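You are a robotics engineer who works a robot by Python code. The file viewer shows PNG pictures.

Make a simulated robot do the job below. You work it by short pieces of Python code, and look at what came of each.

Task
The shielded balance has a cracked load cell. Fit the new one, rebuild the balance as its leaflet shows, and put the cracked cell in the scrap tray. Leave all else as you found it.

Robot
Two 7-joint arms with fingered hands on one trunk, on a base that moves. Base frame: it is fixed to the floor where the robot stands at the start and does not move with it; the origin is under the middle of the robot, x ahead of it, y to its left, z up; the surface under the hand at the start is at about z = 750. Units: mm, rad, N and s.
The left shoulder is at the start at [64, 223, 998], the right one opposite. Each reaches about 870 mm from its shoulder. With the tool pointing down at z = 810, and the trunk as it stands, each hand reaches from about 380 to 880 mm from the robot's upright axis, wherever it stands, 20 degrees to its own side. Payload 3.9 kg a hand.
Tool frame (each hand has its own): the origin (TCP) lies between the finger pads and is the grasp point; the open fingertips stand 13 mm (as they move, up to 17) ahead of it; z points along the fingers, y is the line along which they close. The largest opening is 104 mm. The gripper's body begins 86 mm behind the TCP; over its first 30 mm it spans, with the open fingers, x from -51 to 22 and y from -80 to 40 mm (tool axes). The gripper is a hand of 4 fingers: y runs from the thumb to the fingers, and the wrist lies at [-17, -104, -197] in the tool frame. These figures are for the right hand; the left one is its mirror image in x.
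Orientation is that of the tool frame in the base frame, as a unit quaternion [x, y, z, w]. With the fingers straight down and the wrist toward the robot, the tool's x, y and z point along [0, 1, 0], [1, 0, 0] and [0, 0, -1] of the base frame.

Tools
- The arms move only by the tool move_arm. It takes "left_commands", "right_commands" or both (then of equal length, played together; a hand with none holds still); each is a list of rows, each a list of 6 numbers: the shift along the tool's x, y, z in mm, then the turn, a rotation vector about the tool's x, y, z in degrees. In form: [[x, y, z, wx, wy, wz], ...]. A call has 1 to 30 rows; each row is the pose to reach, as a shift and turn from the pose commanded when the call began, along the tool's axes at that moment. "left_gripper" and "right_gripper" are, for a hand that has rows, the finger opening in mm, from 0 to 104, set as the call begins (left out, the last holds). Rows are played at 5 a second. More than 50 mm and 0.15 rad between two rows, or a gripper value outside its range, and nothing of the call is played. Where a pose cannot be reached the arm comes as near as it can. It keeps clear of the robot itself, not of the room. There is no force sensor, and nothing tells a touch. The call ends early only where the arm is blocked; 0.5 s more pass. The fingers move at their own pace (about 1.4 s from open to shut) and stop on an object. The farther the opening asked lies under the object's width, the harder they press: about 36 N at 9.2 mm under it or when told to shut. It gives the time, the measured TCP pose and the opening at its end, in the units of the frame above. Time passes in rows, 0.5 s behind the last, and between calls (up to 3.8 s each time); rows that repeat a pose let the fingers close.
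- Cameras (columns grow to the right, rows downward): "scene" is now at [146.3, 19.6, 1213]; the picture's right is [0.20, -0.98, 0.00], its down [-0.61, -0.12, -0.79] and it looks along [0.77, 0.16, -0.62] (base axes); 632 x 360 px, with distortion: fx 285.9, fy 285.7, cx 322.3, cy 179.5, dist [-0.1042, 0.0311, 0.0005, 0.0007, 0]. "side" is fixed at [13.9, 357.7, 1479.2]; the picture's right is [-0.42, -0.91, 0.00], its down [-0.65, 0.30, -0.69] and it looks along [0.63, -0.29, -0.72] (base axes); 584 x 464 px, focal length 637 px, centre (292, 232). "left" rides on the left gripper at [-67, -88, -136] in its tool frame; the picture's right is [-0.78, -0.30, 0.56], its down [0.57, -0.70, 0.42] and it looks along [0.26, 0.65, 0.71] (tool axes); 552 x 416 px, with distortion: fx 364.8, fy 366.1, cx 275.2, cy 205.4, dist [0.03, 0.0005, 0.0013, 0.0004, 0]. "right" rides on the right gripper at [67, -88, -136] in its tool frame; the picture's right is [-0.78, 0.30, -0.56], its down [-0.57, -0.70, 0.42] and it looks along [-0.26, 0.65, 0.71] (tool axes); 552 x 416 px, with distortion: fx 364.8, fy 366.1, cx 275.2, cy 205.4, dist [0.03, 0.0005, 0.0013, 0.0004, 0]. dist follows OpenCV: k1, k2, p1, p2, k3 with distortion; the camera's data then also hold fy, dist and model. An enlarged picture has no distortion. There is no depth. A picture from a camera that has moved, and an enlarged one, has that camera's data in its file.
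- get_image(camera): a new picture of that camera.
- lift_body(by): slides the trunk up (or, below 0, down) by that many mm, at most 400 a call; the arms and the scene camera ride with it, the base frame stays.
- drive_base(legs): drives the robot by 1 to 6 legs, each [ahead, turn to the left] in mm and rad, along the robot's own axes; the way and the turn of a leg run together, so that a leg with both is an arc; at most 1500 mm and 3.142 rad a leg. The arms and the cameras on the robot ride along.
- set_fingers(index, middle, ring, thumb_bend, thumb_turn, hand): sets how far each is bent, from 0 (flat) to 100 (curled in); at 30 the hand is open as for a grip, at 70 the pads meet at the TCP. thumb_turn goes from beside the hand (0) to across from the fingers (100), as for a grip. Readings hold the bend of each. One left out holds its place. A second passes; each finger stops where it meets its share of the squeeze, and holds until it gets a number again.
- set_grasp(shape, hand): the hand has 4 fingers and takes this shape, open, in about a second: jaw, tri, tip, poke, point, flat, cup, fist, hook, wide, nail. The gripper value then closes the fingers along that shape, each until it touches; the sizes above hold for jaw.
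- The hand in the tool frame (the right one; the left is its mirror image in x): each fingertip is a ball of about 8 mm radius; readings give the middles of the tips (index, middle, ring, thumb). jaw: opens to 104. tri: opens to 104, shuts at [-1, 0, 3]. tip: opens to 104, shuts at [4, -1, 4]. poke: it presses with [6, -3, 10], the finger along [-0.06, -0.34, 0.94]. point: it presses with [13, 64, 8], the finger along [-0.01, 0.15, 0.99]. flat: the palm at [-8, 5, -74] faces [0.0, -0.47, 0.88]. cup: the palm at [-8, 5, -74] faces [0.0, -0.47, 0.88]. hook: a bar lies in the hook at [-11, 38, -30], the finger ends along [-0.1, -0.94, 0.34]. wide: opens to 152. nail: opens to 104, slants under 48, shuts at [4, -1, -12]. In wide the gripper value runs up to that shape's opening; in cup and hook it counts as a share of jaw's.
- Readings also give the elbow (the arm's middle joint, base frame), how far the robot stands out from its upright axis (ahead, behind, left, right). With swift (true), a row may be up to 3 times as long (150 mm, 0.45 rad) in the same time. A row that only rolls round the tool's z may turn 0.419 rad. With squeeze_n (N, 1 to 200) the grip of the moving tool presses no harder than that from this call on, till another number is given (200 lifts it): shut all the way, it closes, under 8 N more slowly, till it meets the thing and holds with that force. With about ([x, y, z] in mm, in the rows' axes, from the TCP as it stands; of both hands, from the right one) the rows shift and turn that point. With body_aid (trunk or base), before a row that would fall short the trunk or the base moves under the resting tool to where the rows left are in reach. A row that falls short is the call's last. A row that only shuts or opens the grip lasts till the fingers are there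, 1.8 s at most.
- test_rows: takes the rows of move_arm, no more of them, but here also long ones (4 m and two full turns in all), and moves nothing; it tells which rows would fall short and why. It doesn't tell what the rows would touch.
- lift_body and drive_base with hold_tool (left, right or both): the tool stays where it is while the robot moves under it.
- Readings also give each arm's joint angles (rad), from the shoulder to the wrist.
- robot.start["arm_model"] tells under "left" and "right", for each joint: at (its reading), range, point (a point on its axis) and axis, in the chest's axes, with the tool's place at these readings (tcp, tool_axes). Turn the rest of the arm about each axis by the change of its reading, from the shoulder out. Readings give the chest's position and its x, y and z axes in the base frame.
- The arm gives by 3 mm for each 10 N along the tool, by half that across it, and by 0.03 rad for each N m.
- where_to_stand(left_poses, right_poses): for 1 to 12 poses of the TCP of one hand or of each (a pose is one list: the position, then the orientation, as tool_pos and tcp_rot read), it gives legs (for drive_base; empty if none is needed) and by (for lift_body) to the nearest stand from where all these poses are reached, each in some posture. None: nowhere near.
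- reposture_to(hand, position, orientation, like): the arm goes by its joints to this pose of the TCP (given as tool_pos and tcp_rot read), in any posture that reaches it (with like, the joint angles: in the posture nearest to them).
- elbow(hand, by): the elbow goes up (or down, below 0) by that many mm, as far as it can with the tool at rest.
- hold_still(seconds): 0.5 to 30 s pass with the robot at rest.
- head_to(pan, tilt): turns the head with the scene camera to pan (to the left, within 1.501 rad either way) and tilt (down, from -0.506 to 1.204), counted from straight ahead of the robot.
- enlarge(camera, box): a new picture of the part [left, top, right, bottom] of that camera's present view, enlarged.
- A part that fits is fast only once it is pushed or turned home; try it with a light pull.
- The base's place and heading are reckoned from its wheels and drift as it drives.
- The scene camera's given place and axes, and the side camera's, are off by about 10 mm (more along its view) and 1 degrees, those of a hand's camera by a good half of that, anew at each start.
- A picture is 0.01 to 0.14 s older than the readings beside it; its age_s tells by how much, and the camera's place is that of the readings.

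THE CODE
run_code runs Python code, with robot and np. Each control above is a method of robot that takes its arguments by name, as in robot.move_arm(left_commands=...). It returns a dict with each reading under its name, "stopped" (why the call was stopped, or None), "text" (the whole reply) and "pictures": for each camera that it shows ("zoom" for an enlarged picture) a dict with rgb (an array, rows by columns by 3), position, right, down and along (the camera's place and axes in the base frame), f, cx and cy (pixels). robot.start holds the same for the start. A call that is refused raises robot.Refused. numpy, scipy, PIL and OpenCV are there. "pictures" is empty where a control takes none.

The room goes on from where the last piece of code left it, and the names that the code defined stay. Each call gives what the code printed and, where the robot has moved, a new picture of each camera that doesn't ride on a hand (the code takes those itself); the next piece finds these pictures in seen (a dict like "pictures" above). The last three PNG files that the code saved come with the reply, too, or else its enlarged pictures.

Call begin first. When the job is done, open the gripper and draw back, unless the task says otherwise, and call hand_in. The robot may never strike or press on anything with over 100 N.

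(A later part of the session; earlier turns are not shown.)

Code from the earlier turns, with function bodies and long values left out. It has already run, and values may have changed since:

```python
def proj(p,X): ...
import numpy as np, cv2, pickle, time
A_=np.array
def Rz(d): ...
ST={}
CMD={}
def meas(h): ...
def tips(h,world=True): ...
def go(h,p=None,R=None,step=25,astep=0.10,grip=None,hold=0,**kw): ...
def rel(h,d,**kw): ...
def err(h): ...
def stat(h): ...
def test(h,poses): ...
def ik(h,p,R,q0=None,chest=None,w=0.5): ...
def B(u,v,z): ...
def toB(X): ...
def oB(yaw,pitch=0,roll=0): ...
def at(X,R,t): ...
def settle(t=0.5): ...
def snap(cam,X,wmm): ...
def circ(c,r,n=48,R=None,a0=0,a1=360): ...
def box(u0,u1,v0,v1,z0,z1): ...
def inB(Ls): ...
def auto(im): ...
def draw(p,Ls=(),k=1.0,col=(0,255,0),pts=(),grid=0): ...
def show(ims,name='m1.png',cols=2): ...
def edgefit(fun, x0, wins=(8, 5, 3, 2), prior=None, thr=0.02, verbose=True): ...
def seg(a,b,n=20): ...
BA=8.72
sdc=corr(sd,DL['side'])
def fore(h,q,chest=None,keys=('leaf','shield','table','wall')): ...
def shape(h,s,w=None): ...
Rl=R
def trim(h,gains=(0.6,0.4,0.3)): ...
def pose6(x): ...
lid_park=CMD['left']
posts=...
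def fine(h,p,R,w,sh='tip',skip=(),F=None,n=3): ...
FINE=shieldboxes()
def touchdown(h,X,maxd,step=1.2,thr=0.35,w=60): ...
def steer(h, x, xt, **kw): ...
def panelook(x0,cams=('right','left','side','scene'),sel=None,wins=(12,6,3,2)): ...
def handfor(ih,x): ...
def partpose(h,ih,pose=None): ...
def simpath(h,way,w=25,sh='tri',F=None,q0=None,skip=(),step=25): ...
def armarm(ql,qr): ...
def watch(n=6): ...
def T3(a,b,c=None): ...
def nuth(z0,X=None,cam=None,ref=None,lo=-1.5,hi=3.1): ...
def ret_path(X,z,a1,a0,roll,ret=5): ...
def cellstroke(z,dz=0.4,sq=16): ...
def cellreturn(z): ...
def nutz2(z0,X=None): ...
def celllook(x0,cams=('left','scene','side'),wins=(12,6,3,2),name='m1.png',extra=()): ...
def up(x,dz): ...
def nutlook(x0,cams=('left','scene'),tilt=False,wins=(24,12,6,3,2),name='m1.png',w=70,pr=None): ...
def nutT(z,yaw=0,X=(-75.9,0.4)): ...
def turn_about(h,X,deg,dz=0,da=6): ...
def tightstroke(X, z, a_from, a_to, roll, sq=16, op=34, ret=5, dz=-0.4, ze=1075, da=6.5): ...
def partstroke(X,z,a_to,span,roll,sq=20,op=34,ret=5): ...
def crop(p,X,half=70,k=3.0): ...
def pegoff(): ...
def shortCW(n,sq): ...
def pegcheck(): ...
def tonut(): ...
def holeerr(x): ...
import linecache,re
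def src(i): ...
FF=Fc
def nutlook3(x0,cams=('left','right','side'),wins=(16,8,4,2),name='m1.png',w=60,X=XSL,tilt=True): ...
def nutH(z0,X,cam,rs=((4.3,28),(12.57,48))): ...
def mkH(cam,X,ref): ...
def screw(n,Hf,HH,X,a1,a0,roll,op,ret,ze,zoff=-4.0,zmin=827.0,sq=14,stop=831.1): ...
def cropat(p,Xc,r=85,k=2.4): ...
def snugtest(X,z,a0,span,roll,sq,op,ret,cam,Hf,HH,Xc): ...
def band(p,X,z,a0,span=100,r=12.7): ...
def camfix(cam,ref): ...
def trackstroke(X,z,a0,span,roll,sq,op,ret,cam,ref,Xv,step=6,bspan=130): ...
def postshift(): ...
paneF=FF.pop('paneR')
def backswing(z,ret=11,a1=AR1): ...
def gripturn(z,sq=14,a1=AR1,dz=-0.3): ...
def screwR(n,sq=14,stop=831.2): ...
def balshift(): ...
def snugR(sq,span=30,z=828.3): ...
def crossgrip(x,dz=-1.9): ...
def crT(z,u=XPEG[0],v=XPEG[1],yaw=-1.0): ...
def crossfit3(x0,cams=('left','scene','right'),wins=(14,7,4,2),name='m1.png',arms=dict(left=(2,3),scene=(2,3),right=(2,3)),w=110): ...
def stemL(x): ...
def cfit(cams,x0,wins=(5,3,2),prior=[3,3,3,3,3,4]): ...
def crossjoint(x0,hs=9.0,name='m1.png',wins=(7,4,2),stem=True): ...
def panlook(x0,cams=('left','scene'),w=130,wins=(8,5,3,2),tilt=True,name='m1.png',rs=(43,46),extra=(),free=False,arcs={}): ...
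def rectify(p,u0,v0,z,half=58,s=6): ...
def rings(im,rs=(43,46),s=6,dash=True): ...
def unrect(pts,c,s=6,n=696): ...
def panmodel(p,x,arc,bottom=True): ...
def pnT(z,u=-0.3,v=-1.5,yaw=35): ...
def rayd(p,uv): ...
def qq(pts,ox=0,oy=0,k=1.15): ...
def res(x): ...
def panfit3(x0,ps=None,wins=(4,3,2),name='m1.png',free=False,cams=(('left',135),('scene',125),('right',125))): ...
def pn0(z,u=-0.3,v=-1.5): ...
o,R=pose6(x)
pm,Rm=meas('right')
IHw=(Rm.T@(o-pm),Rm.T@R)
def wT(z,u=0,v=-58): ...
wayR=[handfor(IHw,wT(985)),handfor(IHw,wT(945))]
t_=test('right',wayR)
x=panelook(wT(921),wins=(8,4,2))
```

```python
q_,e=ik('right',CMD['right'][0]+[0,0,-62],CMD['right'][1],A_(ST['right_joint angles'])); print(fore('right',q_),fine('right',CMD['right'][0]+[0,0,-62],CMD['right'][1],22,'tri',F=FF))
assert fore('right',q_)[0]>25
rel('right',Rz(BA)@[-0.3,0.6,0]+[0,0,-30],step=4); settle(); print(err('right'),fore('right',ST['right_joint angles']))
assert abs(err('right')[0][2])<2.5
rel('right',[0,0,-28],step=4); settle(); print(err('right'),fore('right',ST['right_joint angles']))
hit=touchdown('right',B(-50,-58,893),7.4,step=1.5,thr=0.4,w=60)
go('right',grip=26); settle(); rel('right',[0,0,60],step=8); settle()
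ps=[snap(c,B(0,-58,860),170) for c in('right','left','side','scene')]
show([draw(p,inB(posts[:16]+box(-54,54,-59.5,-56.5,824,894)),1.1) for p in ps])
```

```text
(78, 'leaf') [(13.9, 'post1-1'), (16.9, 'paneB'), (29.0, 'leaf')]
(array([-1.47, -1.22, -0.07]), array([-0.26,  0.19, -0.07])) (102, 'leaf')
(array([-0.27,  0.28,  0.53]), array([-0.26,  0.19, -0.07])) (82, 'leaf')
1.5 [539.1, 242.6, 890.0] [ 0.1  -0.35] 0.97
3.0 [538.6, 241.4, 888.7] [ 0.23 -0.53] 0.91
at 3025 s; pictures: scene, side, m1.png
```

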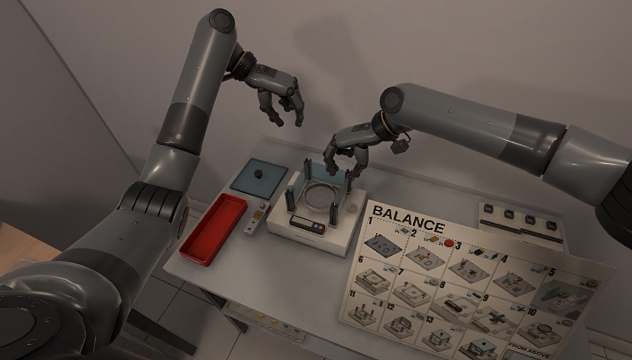

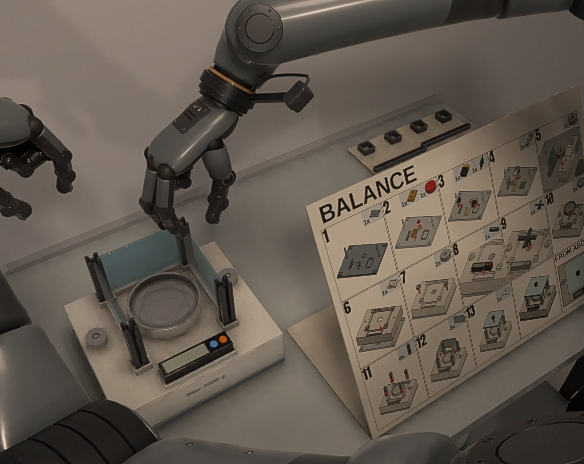

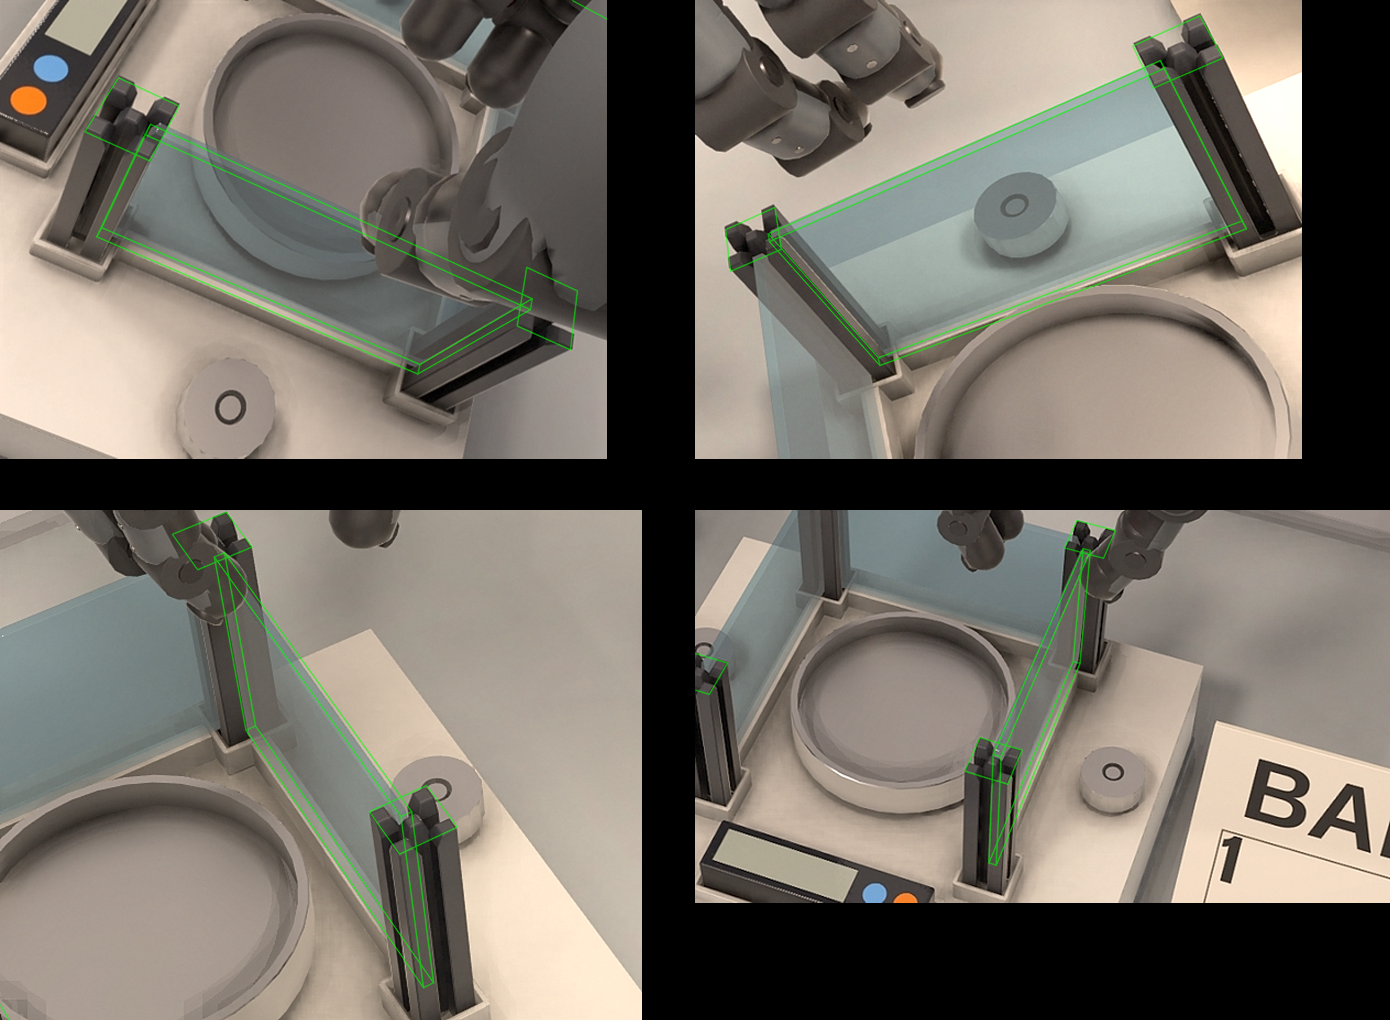

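```python
FF['paneR']=paneF; FINE['paneR']=paneF
go('right',B(30,-190,1000),oB(85,-8),step=18); settle()
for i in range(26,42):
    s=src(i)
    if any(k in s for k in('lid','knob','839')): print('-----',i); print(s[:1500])
```

```text
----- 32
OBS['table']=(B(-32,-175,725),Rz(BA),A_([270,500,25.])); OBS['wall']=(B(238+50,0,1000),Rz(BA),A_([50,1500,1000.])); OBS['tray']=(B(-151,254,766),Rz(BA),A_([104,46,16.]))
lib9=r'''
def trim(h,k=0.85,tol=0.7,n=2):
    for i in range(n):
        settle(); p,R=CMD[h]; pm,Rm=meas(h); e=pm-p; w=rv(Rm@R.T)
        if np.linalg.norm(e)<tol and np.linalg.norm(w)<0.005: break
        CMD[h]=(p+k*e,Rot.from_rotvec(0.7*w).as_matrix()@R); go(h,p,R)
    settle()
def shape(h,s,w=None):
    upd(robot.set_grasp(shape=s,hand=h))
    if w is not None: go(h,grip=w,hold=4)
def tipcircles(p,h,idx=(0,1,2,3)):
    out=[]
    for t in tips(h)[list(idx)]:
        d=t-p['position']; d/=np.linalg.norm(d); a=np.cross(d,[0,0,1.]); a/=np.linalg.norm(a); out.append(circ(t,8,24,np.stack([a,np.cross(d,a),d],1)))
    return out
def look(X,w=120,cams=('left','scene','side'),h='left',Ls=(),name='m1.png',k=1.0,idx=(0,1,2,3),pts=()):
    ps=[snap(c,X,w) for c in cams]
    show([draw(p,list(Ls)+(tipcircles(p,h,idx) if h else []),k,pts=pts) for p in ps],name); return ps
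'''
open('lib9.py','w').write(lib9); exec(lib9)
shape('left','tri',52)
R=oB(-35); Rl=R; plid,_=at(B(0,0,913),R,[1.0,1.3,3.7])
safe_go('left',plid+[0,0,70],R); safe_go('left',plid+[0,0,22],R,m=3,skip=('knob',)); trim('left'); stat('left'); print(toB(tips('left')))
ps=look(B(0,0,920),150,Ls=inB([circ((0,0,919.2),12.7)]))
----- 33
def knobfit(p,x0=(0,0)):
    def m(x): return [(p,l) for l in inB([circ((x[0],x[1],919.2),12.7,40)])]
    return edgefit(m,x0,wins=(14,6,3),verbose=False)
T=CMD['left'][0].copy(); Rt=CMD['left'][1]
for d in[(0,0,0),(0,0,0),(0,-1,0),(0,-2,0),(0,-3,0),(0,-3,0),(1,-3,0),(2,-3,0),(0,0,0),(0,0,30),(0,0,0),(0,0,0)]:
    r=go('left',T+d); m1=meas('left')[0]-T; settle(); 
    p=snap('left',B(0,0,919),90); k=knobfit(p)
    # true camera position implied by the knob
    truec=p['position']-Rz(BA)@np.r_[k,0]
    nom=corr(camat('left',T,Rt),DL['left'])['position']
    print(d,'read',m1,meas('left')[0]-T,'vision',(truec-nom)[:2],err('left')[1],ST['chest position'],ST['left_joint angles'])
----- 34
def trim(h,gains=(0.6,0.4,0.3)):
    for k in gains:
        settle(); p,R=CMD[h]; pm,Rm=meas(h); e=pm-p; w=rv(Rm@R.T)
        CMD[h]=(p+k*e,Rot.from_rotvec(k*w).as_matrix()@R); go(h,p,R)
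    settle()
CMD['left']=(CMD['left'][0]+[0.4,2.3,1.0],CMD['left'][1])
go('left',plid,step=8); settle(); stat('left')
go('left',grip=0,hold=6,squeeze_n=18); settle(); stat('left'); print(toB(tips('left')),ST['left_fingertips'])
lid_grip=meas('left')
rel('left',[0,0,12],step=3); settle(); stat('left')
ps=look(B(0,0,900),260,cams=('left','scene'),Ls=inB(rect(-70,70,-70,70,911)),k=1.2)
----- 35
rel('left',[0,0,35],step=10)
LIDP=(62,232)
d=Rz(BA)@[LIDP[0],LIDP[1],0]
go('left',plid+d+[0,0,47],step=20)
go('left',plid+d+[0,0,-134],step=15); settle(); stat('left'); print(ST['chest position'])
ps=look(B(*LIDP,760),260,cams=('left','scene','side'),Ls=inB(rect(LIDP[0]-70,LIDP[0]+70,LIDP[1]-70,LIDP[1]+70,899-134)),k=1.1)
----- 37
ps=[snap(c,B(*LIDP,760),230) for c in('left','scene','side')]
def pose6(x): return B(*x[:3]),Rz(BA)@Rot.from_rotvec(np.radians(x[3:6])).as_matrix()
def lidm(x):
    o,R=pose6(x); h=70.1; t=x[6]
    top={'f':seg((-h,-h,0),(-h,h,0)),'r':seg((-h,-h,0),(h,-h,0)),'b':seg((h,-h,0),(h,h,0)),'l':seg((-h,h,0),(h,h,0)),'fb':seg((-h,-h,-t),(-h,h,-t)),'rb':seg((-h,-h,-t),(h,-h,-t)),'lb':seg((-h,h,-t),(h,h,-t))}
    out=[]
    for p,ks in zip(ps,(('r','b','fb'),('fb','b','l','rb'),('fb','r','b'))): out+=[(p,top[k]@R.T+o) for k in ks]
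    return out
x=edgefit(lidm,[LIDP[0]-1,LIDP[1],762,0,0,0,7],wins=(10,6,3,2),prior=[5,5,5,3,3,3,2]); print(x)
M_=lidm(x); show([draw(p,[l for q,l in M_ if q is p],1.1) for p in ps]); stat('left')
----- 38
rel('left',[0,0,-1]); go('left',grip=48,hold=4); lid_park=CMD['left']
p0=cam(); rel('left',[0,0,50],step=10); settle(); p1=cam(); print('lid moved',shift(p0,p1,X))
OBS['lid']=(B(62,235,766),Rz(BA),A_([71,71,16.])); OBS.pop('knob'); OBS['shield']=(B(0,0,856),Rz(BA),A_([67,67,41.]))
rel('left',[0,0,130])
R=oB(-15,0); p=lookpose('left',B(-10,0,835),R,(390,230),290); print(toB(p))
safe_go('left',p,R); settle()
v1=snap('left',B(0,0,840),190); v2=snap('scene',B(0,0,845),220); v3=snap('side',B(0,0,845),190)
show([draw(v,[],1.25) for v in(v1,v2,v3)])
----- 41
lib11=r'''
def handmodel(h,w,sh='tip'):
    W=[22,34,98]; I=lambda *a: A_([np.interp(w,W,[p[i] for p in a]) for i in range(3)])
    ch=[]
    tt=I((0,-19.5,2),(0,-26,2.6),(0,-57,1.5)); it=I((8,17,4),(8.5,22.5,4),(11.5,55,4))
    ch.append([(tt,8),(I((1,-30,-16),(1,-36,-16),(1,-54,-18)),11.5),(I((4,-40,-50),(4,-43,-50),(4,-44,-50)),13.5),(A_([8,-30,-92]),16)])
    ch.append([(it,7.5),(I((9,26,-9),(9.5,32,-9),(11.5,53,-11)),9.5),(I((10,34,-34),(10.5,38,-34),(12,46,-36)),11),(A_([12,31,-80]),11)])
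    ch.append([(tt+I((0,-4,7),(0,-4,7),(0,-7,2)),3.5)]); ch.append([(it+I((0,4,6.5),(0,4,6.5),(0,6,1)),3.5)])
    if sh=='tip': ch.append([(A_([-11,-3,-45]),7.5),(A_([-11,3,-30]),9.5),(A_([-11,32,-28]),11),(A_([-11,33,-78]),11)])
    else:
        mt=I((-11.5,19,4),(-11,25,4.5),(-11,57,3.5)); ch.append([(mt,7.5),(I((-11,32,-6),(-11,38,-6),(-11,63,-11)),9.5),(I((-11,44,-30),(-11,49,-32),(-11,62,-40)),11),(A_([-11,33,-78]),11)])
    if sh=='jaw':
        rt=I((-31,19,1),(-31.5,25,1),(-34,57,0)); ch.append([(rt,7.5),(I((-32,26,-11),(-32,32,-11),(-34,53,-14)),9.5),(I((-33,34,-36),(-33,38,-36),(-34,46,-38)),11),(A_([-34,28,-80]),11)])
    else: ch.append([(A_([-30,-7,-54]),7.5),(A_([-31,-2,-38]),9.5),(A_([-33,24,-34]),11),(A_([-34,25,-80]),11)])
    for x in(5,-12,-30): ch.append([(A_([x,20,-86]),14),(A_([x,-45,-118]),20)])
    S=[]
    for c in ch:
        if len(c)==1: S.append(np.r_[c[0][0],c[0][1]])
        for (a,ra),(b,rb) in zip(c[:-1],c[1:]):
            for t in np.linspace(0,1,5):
at 3027 s; pictures: scene, side
```

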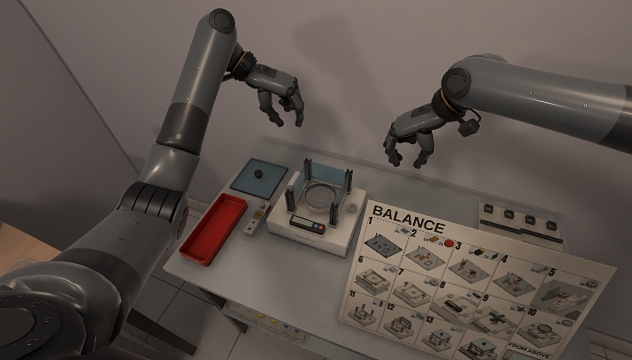

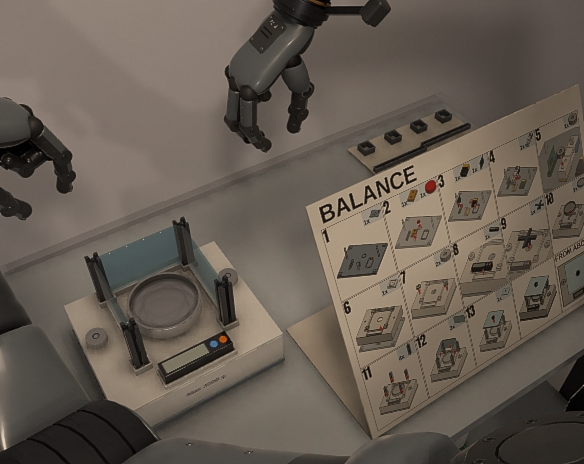

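```python
import os,glob
fs=sorted(glob.glob('*')); print(len(fs),os.getcwd(),[f for f in fs if not re.match(r'\d+_',f)][:60])
def ispic(o): return isinstance(o,dict) and 'rgb' in o and 'position' in o
found=[]
for k,o in list(globals().items()):
    L=[(k,o)] if ispic(o) else [(k+'[%s]'%i,q) for i,q in (enumerate(o) if isinstance(o,(list,tuple)) else o.items() if isinstance(o,dict) else []) if ispic(q)]
    for n_,q in L:
        if np.linalg.norm(A_(q['position'])-[13.9,357.7,1479.2])<40:
            uv=np.ravel(proj(q,B(0,0,835))) if 'cam' in q else None
            found.append((n_,round(q['f']),None if uv is None else np.round(uv).tolist()))
print(found)
```

```text
21 /workdir/runs/start0 ['lib1.py', 'lib10.py', 'lib11.py', 'lib2.py', 'lib3.py', 'lib4.py', 'lib5.py', 'lib6.py', 'lib7.py', 'lib8.py', 'lib9.py', 'm0.png', 'm1.png', 'm2.png', 'm3.png', 'now.json', 'pics', 'printed.txt', 'z1.png', 'z2.png', 'z3.png']
[('seen[side]', 637, None), ('D0', 637, None), ('sd', 1232, [271.0, 190.0]), ('sd2', 1128, [-125.0, 468.0]), ('sdc', 1232, [271.0, 187.0]), ('t2', 637, [164.0, 302.0]), ('ps[2]', 2738, [123.0, 369.0]), ('v3', 3614, [285.0, 205.0]), ('a3', 3792, [707.0, 58.0]), ('r3', 3614, [64.0, 381.0]), ('k2', 3798, [-529.0, 961.0]), ('PG[2]', 3798, [270.0, 162.0]), ('pd', 1616, [265.0, 147.0]), ('pa', 3081, [182.0, -1.0]), ('d0', 3838, [694.0, 11.0]), ('ps0[2]', 1422, [276.0, 194.0]), ('ps1[2]', 1415, [278.0, 199.0]), ('d1', 1415, [274.0, 193.0]), ('d2', 1415, [274.0, 193.0]), ('REF_open[side]', 1616, [265.0, 147.0]), ('P3[2]', 2799, [225.0, 62.0]), ('cn0', 3798, [121.0, -100.0]), ('pl0', 1471, [266.0, 154.0]), ('pl1', 1471, [266.0, 154.0]), ('Ps[1]', 3792, [130.0, -108.0]), ('seq[0]', 3798, [121.0, -100.0]), ('seq[1]', 3798, [121.0, -100.0]), ('seq[2]', 3798, [121.0,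 -100.0]), ('pn_', 3798, [121.0, -100.0]), ('p1_', 3798, [121.0, -100.0])]
at 3027 s; pictures: none, as the robot has not moved
```

```python
def warp_to(src_,dst,X,half=55,s=6):
    # both from the same fixed camera: resample around the ray to X
    n=int(2*half*s); g=(np.arange(n)-n/2+.5)/s; a,b=np.meshgrid(g,g); P=X+a.ravel()[:,None]*dst['right']+b.ravel()[:,None]*dst['down']
    uv=proj(src_,P).astype(np.float32).reshape(n,n,2); return cv2.remap(auto(src_['rgb']),uv[...,0],uv[...,1],cv2.INTER_CUBIC)
Xc_=B(0,0,832); new=snap('side',Xc_,200)
print([ (k,globals()[k].get('cam')) for k in('sd','sdc','sd2')])
a_=warp_to(sdc,new,Xc_,75,4.4); b_=warp_to(new,new,Xc_,75,4.4)
for im in (a_,b_):
    for y in range(30,660,60): cv2.line(im,(0,y),(12,y),(0,255,0),1)
show([a_,b_],cols=2)
```

```text
[('sd', 'side'), ('sdc', 'side'), ('sd2', 'side')]
at 3027 s; pictures: m1.png
```

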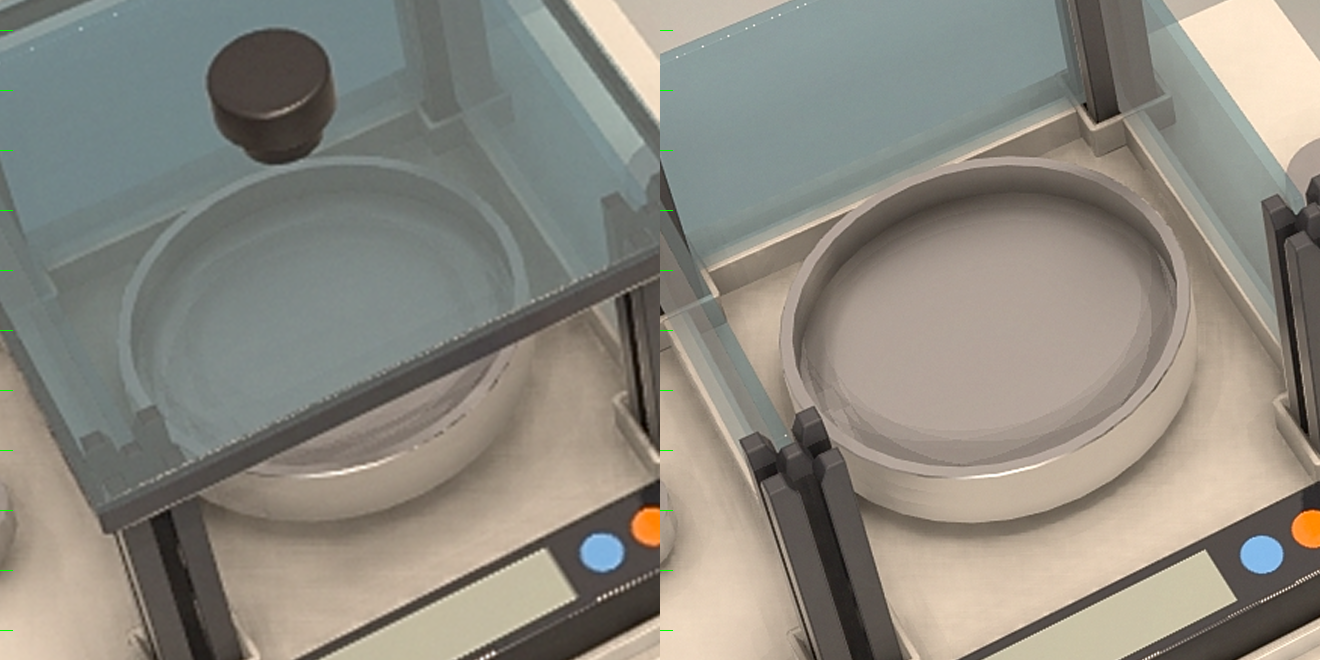

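```python
shape('left','tri',52)
tl=[1.0,1.3,3.7]; pL,_=at(B(61.8,235,774.3),Rl,tl); print(np.round(toB(pL),1),np.round(toB(lid_park[0]),1))
way=[(B(55,200,960),Rl),(pL+[0,0,90],Rl),(pL+[0,0,22],Rl),(pL,Rl)]
simpath('left',way,w=52,sh='tri',F=FF,skip=('lid',),step=10); t_=test('left',way); print(t_[:60]); assert t_.startswith('every')
go('left',*way[0],step=18); go('left',*way[1],step=18); go('left',*way[2],step=12); trim('left',(0.6,0.3)); stat('left'); print(np.round([toB(t) for t in tips('left')],1))
def lidfit(x0,cams=('left','scene','side'),edges=None,wins=(10,6,3,2),name='m1.png',w=220,prior=[4,4,3,2,2,3],extra=()):
    ps=[snap(c,B(*x0[:3]),w) for c in cams]; h=70.1; t=7.5
    def m(x):
        o,R=pose6(x); out=[]
        for p in ps:
            c=R.T@(p['position']-o)
            for k,(a,b,n) in dict(f=((-h,-h+4),(-h,h-4),(-1,0)),r=((-h+4,-h),(h-4,-h),(0,-1)),b=((h,-h+4),(h,h-4),(1,0)),l=((-h+4,h),(h-4,h),(0,1))).items():
                if edges and k not in edges.get(p['cam'],'frbl'): continue
                z=-t if (c[:2]-A_(a))@A_(n)>0 else 0
                out.append((p,seg((*a,z),(*b,z),24)@R.T+o))
            if p['cam'] in KN: out.append((p,circ(o+20.2*R[:,2],12.7,30,R)))
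        return out
    x=edgefit(m,A_(x0,float),wins=wins,prior=prior); print('lid',np.round(x,2)); M_=m(x)
    show([draw(p,[l for q,l in M_ if q is p]+list(extra),1.15) for p in ps],name,cols=2); return x
KN=('left',)
xl=lidfit([61.8,235,760.2,0,0,0],edges=dict(left='frb'))
```

```text
[ 60.2 234.9 778. ] [ 60.4 231.9 777.2]
[ 55. 200. 960.] e 0.0 lim 0.22 fore (186, 'wall') hand (100.3, 'post11') [ 0.61  0.57  0.06  1.36  0.93 -1.49 -0.63] [-343.  172. 1057.]
[ 60. 235. 868.] e 0.0 lim 0.53 fore (200, 'wall') hand (104.2, 'cover') [ 0.62  0.55  0.04  1.07  0.96 -1.31 -0.85] [-338.  167. 1058.]
[ 60. 235. 800.] e 0.0 lim 0.72 fore (161, 'table') hand (69.2, 'tray') [ 0.66  0.51  0.01  0.83  0.98 -1.17 -0.99] [-326.  154. 1059.]
[ 60. 235. 778.] e 0.0 lim 0.68 fore (139, 'table') hand (62.5, 'tray') [ 0.7   0.5   0.    0.71  1.   -1.11 -1.06] [-316.  149. 1065.]
every row is in reach
left fingertips at the last pose, as n
left pos [554.0, 538.2, 799.3] err [ 0.65 -0.88 -0.7 ] [-0.19 -0.12  0.13] w 51.1 bend [50.0, 50.0, 95.0, 51.0, 100.0] elb [182.5, 396.9, 1056.8] q [0.663, 0.513, 0.005, 0.831, 0.993, -1.157, -0.993]
[[ 82.6 206.4 795.6]
 [ 94.8 223.2 795.6]
 [ 71.9 262.7 853.2]
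 [ 32.4 254.2 796.2]]
fit n 212 of 306 med px 0.63
lid [ 62.   233.76 758.21  -0.74   0.48   0.39]
at 3038 s; pictures: scene, side, m1.png
```

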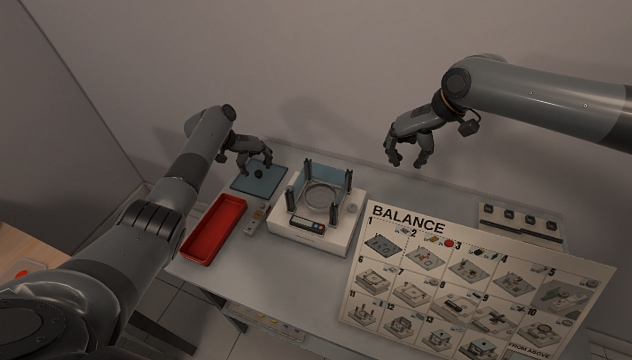

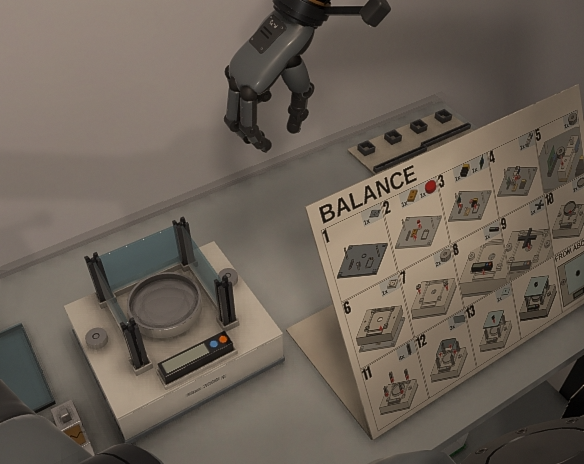

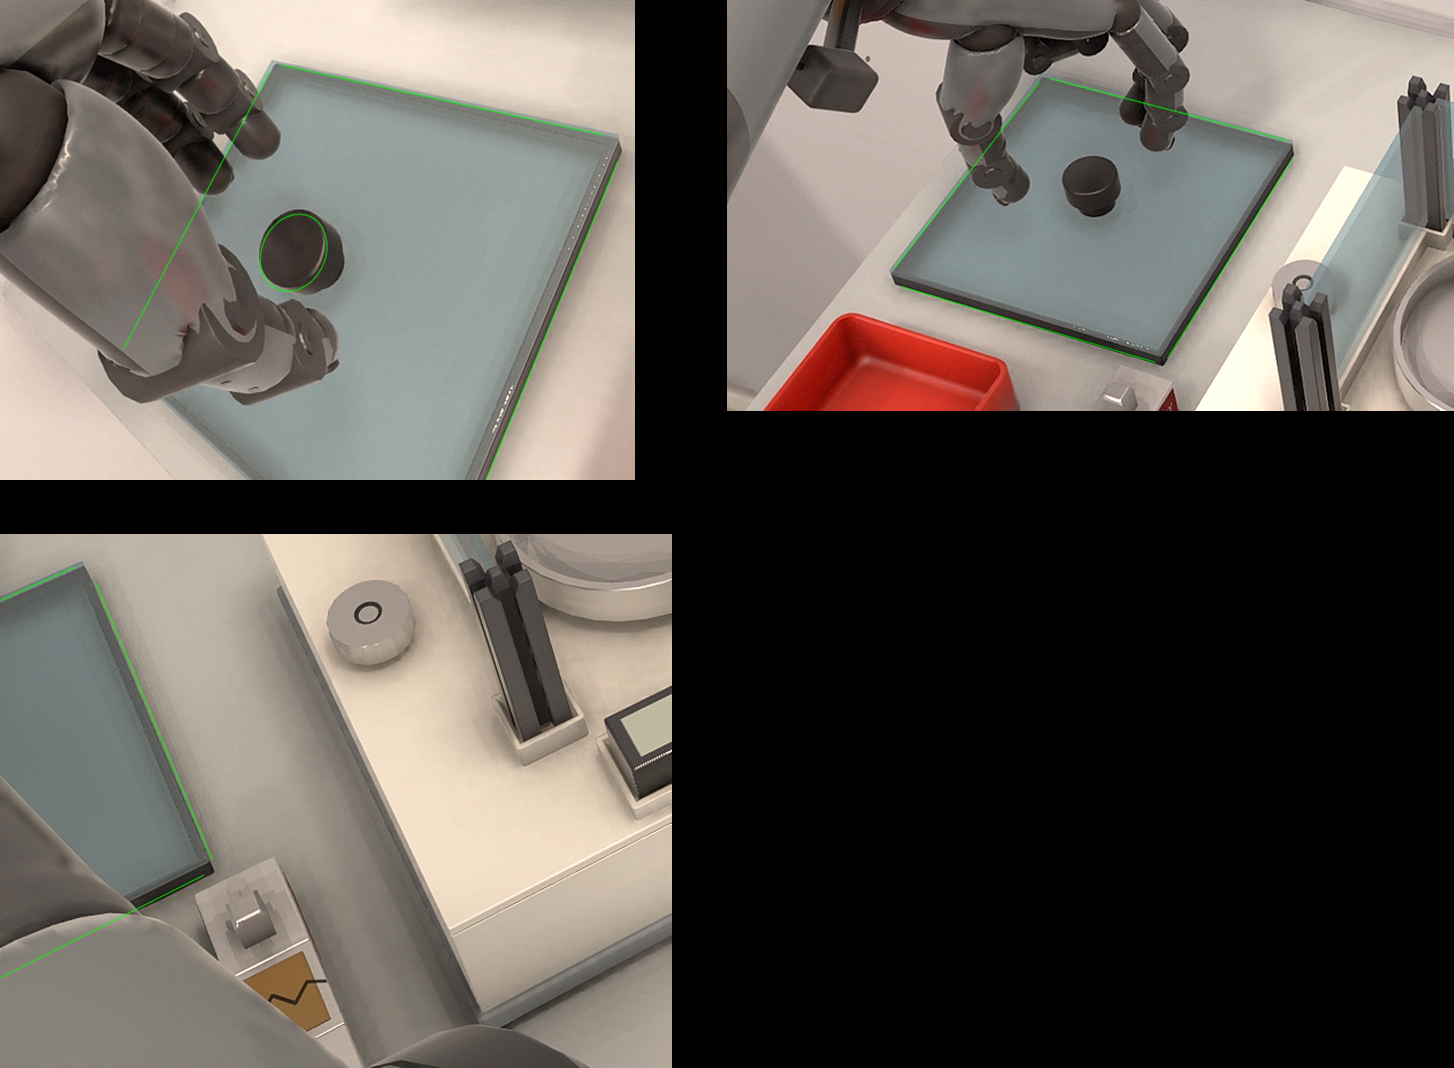

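```python
LG=[70.1,8.8,20.2]
def lidfit(x0,cams=('left','scene','side'),edges=None,wins=(8,5,3,2),name='m1.png',w=220,prior=[4,4,3,2,2,3],extra=(),free=False,off=0.3):
    ps=[snap(c,B(*x0[:3]),w) for c in cams]
    def m(x):
        o,R=pose6(x[:6]); out=[]; h,t,kz=x[6:9]
        for i,p in enumerate(ps):
            c=R.T@(p['position']-o); d=x[9+2*i]*p['right']+x[10+2*i]*p['down']
            for k,(a,b,n) in dict(f=((-h,-h+4),(-h,h-4),(-1,0)),r=((-h+4,-h),(h-4,-h),(0,-1)),b=((h,-h+4),(h,h-4),(1,0)),l=((-h+4,h),(h-4,h),(0,1))).items():
                if edges and k not in edges.get(p['cam'],'frbl'): continue
                z=-t if (c[:2]-A_(a))@A_(n)>0 else 0
                out.append((p,seg((*a,z),(*b,z),24)@R.T+o+d))
            if p['cam'] in KN:
                az=np.degrees(np.arctan2(c[1],c[0])); tt=np.radians(np.linspace(az+100,az+260,24)); out.append((p,np.c_[12.7*np.cos(tt),12.7*np.sin(tt),0*tt+kz]@R.T+o+d))
        return out
    x=edgefit(m,np.r_[x0[:6],LG,np.zeros(2*len(ps))],wins=wins,prior=list(prior)+([.5,1,1] if free else [.01]*3)+[off]*(2*len(ps))); print('lid',np.round(x,2)); M_=m(x)
    show([draw(p,[l for q,l in M_ if q is p]+list(extra),1.15) for p in ps],name,cols=2); return x
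KN=('left','scene')
xl=lidfit([62,233.5,760.2,0,0,0.3],cams=('left','scene'),edges=dict(left='frb'),prior=[3,3,.3,.05,.05,2],free=True,name='m0.png')
pL,_=at(B(xl[0],xl[1]-0.3,774.0),Rl,tl)
go('left',pL+[0,0,10],Rl,step=6); go('left',pL,step=4); settle(); stat('left')
go('left',grip=0,hold=6,squeeze_n=18); settle(); stat('left'); print(np.round([toB(t) for t in tips('left')],1))
assert ST['left_width']>14
o,R=pose6(xl[:6]); pm,Rm=meas('left'); IHl=(Rm.T@(o-pm),Rm.T@R)
rel('left',[0,0,10],step=2.5); rel('left',[0,0,25],step=6); settle()
x0=partpose('left',IHl,meas('left')); print(np.round(x0,2))
xl2=lidfit(x0,cams=('left','scene'),edges=dict(left='frb'),wins=(14,8,4,2))
```

```text
fit n 209 of 223 med px 0.12
lid [ 60.97 232.87 760.04   0.02   0.16   0.43  68.99   8.87  21.15   0.    -0.04  -0.1    0.39]
left pos [552.6, 535.7, 777.5] err [-0.3  -0.86 -0.2 ] [-0.19 -0.12  0.13] w 51.1 bend [50.0, 50.0, 95.0, 51.0, 100.0] elb [188.7, 397.0, 1062.4] q [0.681, 0.497, -0.003, 0.749, 1.007, -1.112, -1.045]
left pos [552.6, 535.8, 777.3] err [-0.3  -0.76 -0.4 ] [-0.19 -0.12  0.13] w 19.0 bend [65.0, 63.0, 100.0, 63.0, 100.0] elb [188.7, 397.0, 1062.4] q [0.682, 0.497, -0.003, 0.747, 1.007, -1.11, -1.045]
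[[ 66.6 216.1 773.5]
 [ 79.1 231.5 774.6]
 [ 72.  260.2 840.9]
 [ 44.9 242.1 773.4]]
[ 60.26 232.17 793.84   0.02   0.16   0.43]
fit n 198 of 223 med px 0.22
lid [ 59.2  232.59 795.27   0.11   0.28   0.53  68.67   8.8   20.2   -0.     0.55   0.05  -0.01]
at 3047 s; pictures: scene, side, m0.png, m1.png
```

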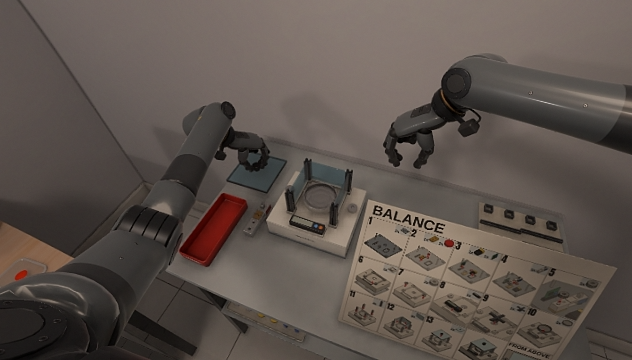

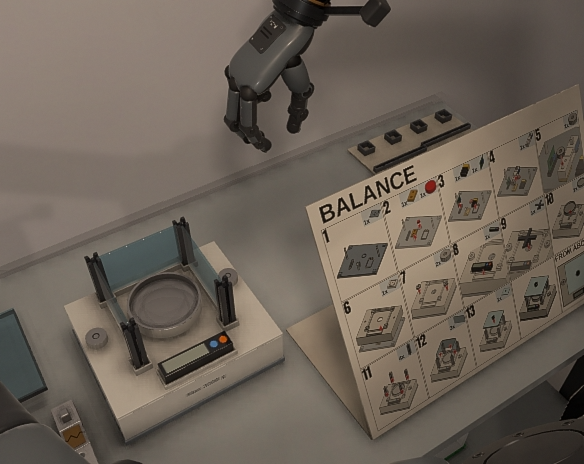

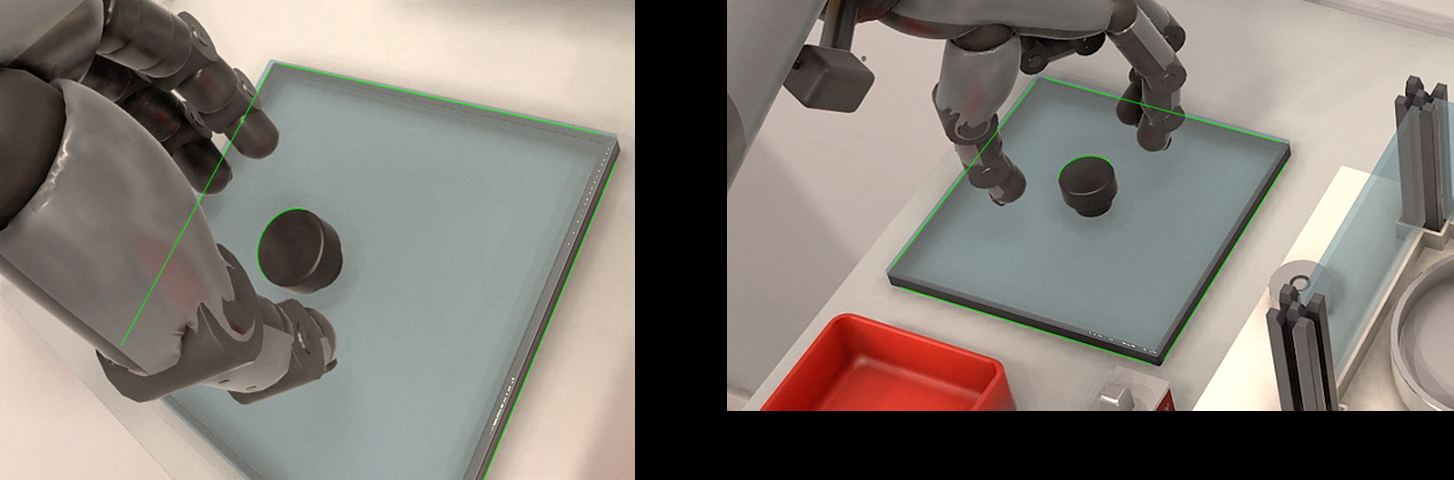

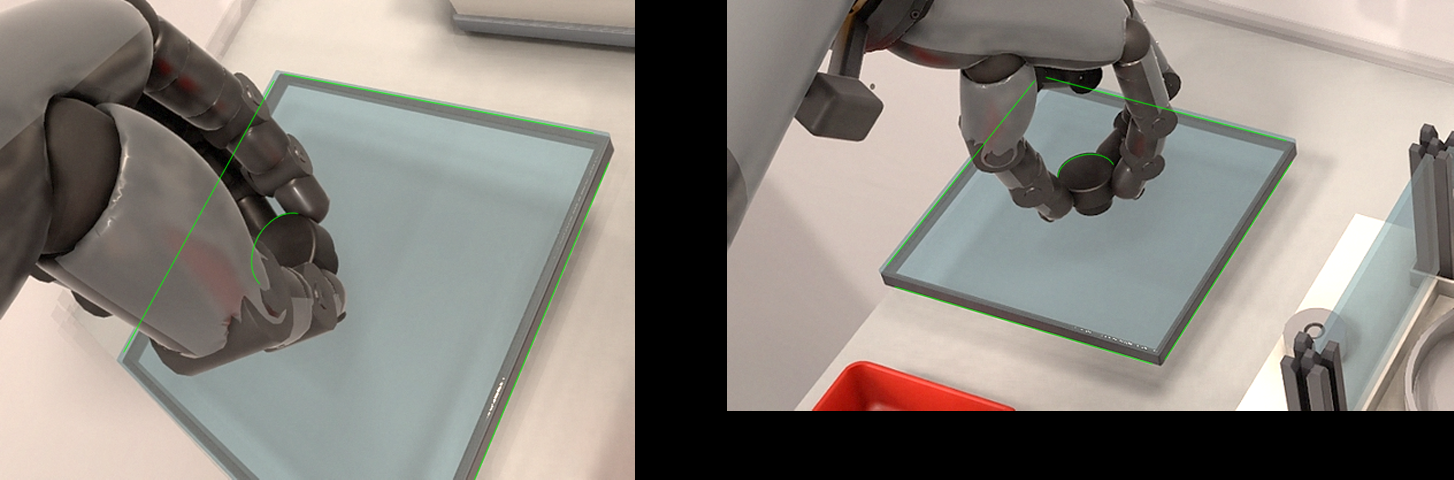

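```python
LG=[69.0,8.85,21.1]; FF.pop('lid')
o,R=pose6(xl2[:6]); pm,Rm=meas('left'); IHl=(Rm.T@(o-pm),Rm.T@R)
def lT(z,u=0,v=0): return A_([u,v,z,0,0,0],float)
way=[handfor(IHl,lT(940,55,228)),handfor(IHl,lT(940)),handfor(IHl,lT(914))]
simpath('left',way+[handfor(IHl,lT(899))],w=22,sh='tri',F=FF); t_=test('left',way); assert t_.startswith('every')
qL,_=ik('left',*way[2],A_(ST['left_joint angles'])); print(armarm(qL,A_(ST['right_joint angles'])))
go('left',*way[0],step=14); go('left',*way[1],step=14); go('left',*way[2],step=6); trim('left',(0.5,0.3)); stat('left')
KN=()
EDG=dict(left='frb',scene='frbl',side='frl',right='frl')
xl=lidfit(lT(914),cams=('left','scene','side','right'),edges=EDG,wins=(12,6,3,2),w=200,extra=inB(posts[:16]))
```

```text
[ 54. 227. 956.] e 0.0 lim 0.53 fore (187, 'shield') hand (94.0, 'tray') [ 0.62  0.61  0.08  1.29  0.98 -1.48 -0.7 ] [-342.  181. 1066.]
[ -1.  -1. 956.] e 0.0 lim 0.48 fore (169, 'shield') hand (48.7, 'paneL') [ 0.39  0.35 -0.2   1.9   0.65 -1.52 -0.21] [-387.  113.  991.]
[ -1.  -1. 930.] e 0.0 lim 0.51 fore (143, 'shield') hand (39.3, 'paneB') [ 0.35  0.34 -0.21  1.87  0.64 -1.46 -0.23] [-397.  111.  985.]
[ -1.  -1. 915.] e 0.0 lim 0.58 fore (128, 'shield') hand (27.5, 'paneB') [ 0.33  0.33 -0.22  1.85  0.63 -1.43 -0.25] [-402.  109.  983.]
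209
left pos [529.4, 296.3, 928.0] err [ 0.75  0.14 -1.83] [ 0.31 -0.1   0.18] w 17.2 bend [65.0, 63.0, 100.0, 63.0, 100.0] elb [119.1, 344.9, 981.2] q [0.351, 0.328, -0.213, 1.869, 0.618, -1.464, -0.239]
fit n 258 of 325 med px 0.37
lid [  2.04   1.39 910.17  -0.45   0.46   0.49  69.48   8.85  21.1    0.09   0.04   1.1   -0.09   0.62  -0.07  -1.92  -0.07]
at 3057 s; pictures: scene, side, m1.png
```

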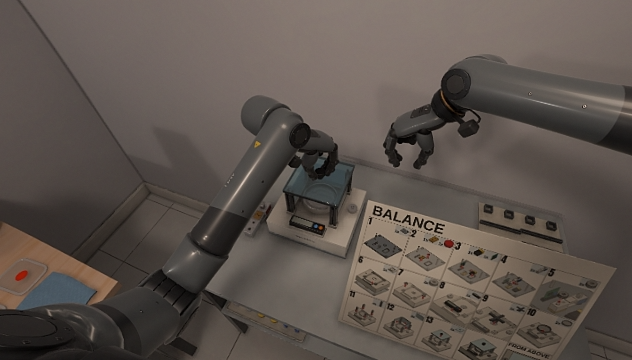

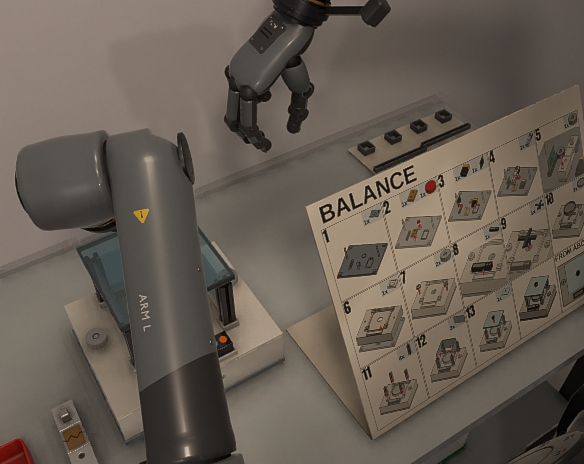

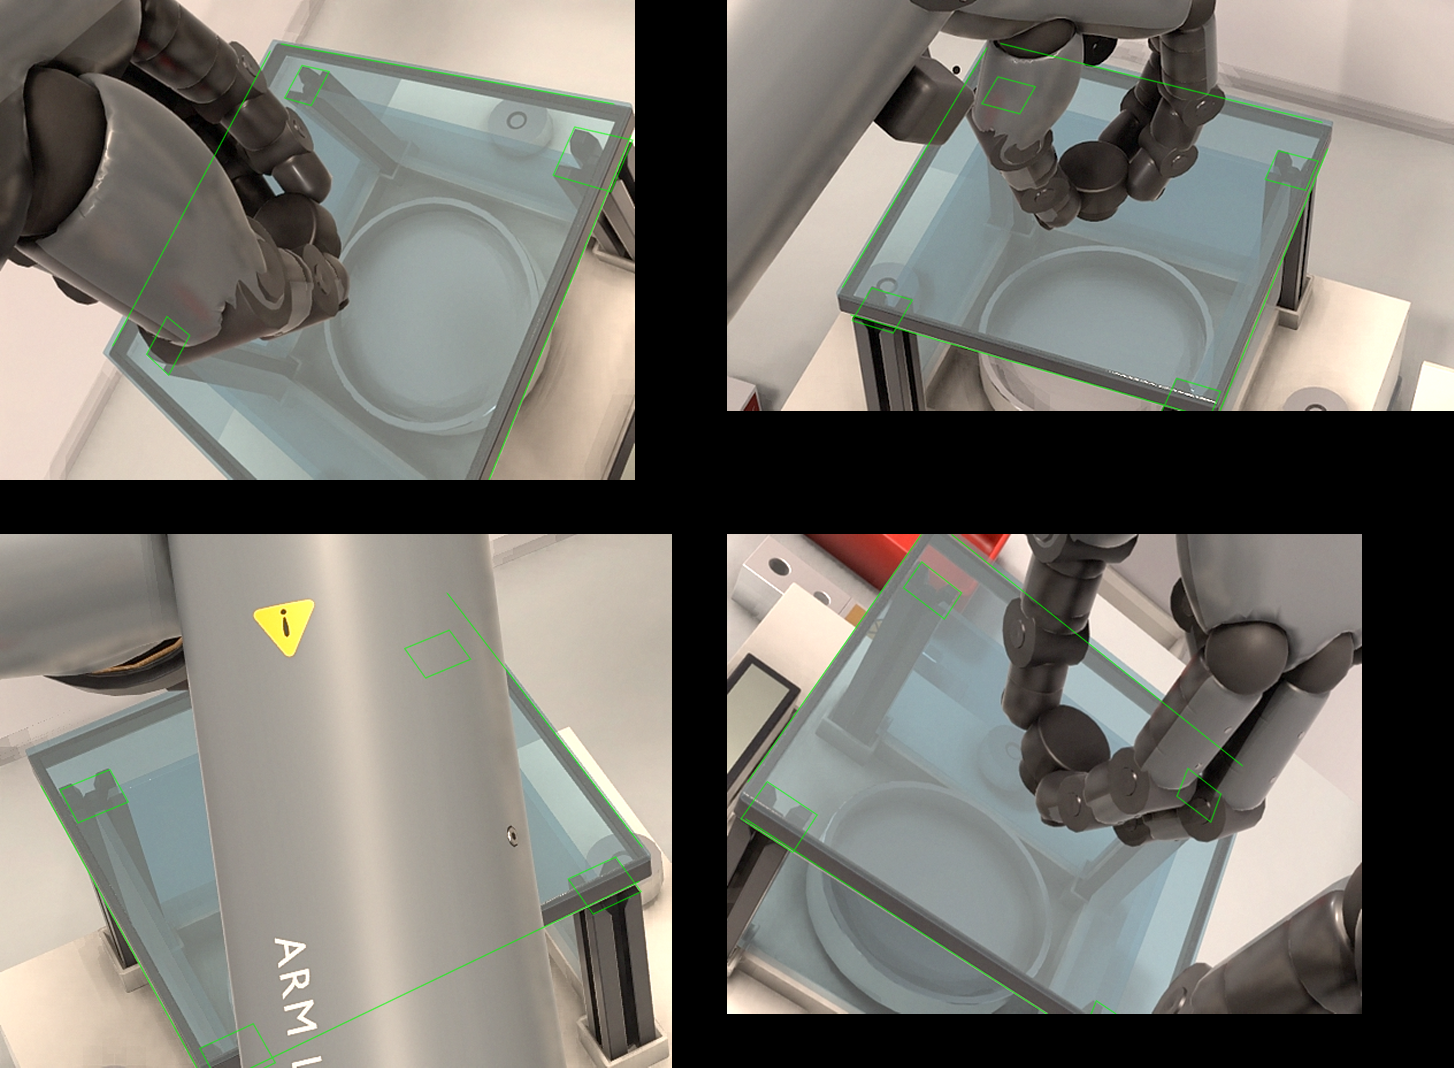

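```python
LG2=[69.0,8.85,3.0]
def lidfit2(x0,cams=('left','scene','side','right'),edges=None,wins=(8,5,3,2),name='m1.png',w=200,prior=[4,4,3,2,2,3],extra=(),free=False,off=0.3):
    ps=[snap(c,B(*x0[:3])+[0,0,-8],w) for c in cams]; edges=edges or EDG
    def m(x):
        o,R=pose6(x[:6]); out=[]; h,t,tg=x[6:9]
        for i,p in enumerate(ps):
            c=R.T@(p['position']-o); d=x[9+2*i]*p['right']+x[10+2*i]*p['down']
            for k,(a,b,n) in dict(f=((-h,-h+4),(-h,h-4),(-1,0)),r=((-h+4,-h),(h-4,-h),(0,-1)),b=((h,-h+4),(h,h-4),(1,0)),l=((-h+4,h),(h-4,h),(0,1))).items():
                if k not in edges.get(p['cam'],'frbl'): continue
                z=-t if (c[:2]-A_(a))@A_(n)>0 else -tg
                out.append((p,seg((*a,z),(*b,z),30)@R.T+o+d))
        return out
    x=edgefit(m,np.r_[x0[:6],LG2,np.zeros(2*len(ps))],wins=wins,prior=list(prior)+([.3,.05,.3] if free else [.003]*3)+[off]*(2*len(ps))); print('lid',np.round(x,2)); M_=m(x)
    show([draw(p,[l for q,l in M_ if q is p]+list(extra),1.15) for p in ps],name,cols=2); return x
x0=partpose('left',IHl,meas('left')); print(np.round(x0,2))
xl=lidfit2(x0,free=True,wins=(6,4,2))
```

```text
[  0.79   0.11 912.18   0.29  -0.15   0.18]
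fit n 326 of 403 med px 0.24
lid [  2.31   0.64 911.07   0.11  -0.05   0.57  70.06   8.85   3.01  -0.06   0.04   0.25  -0.48   0.46   0.15  -1.34  -0.94]
at 3057 s; pictures: m1.png
```

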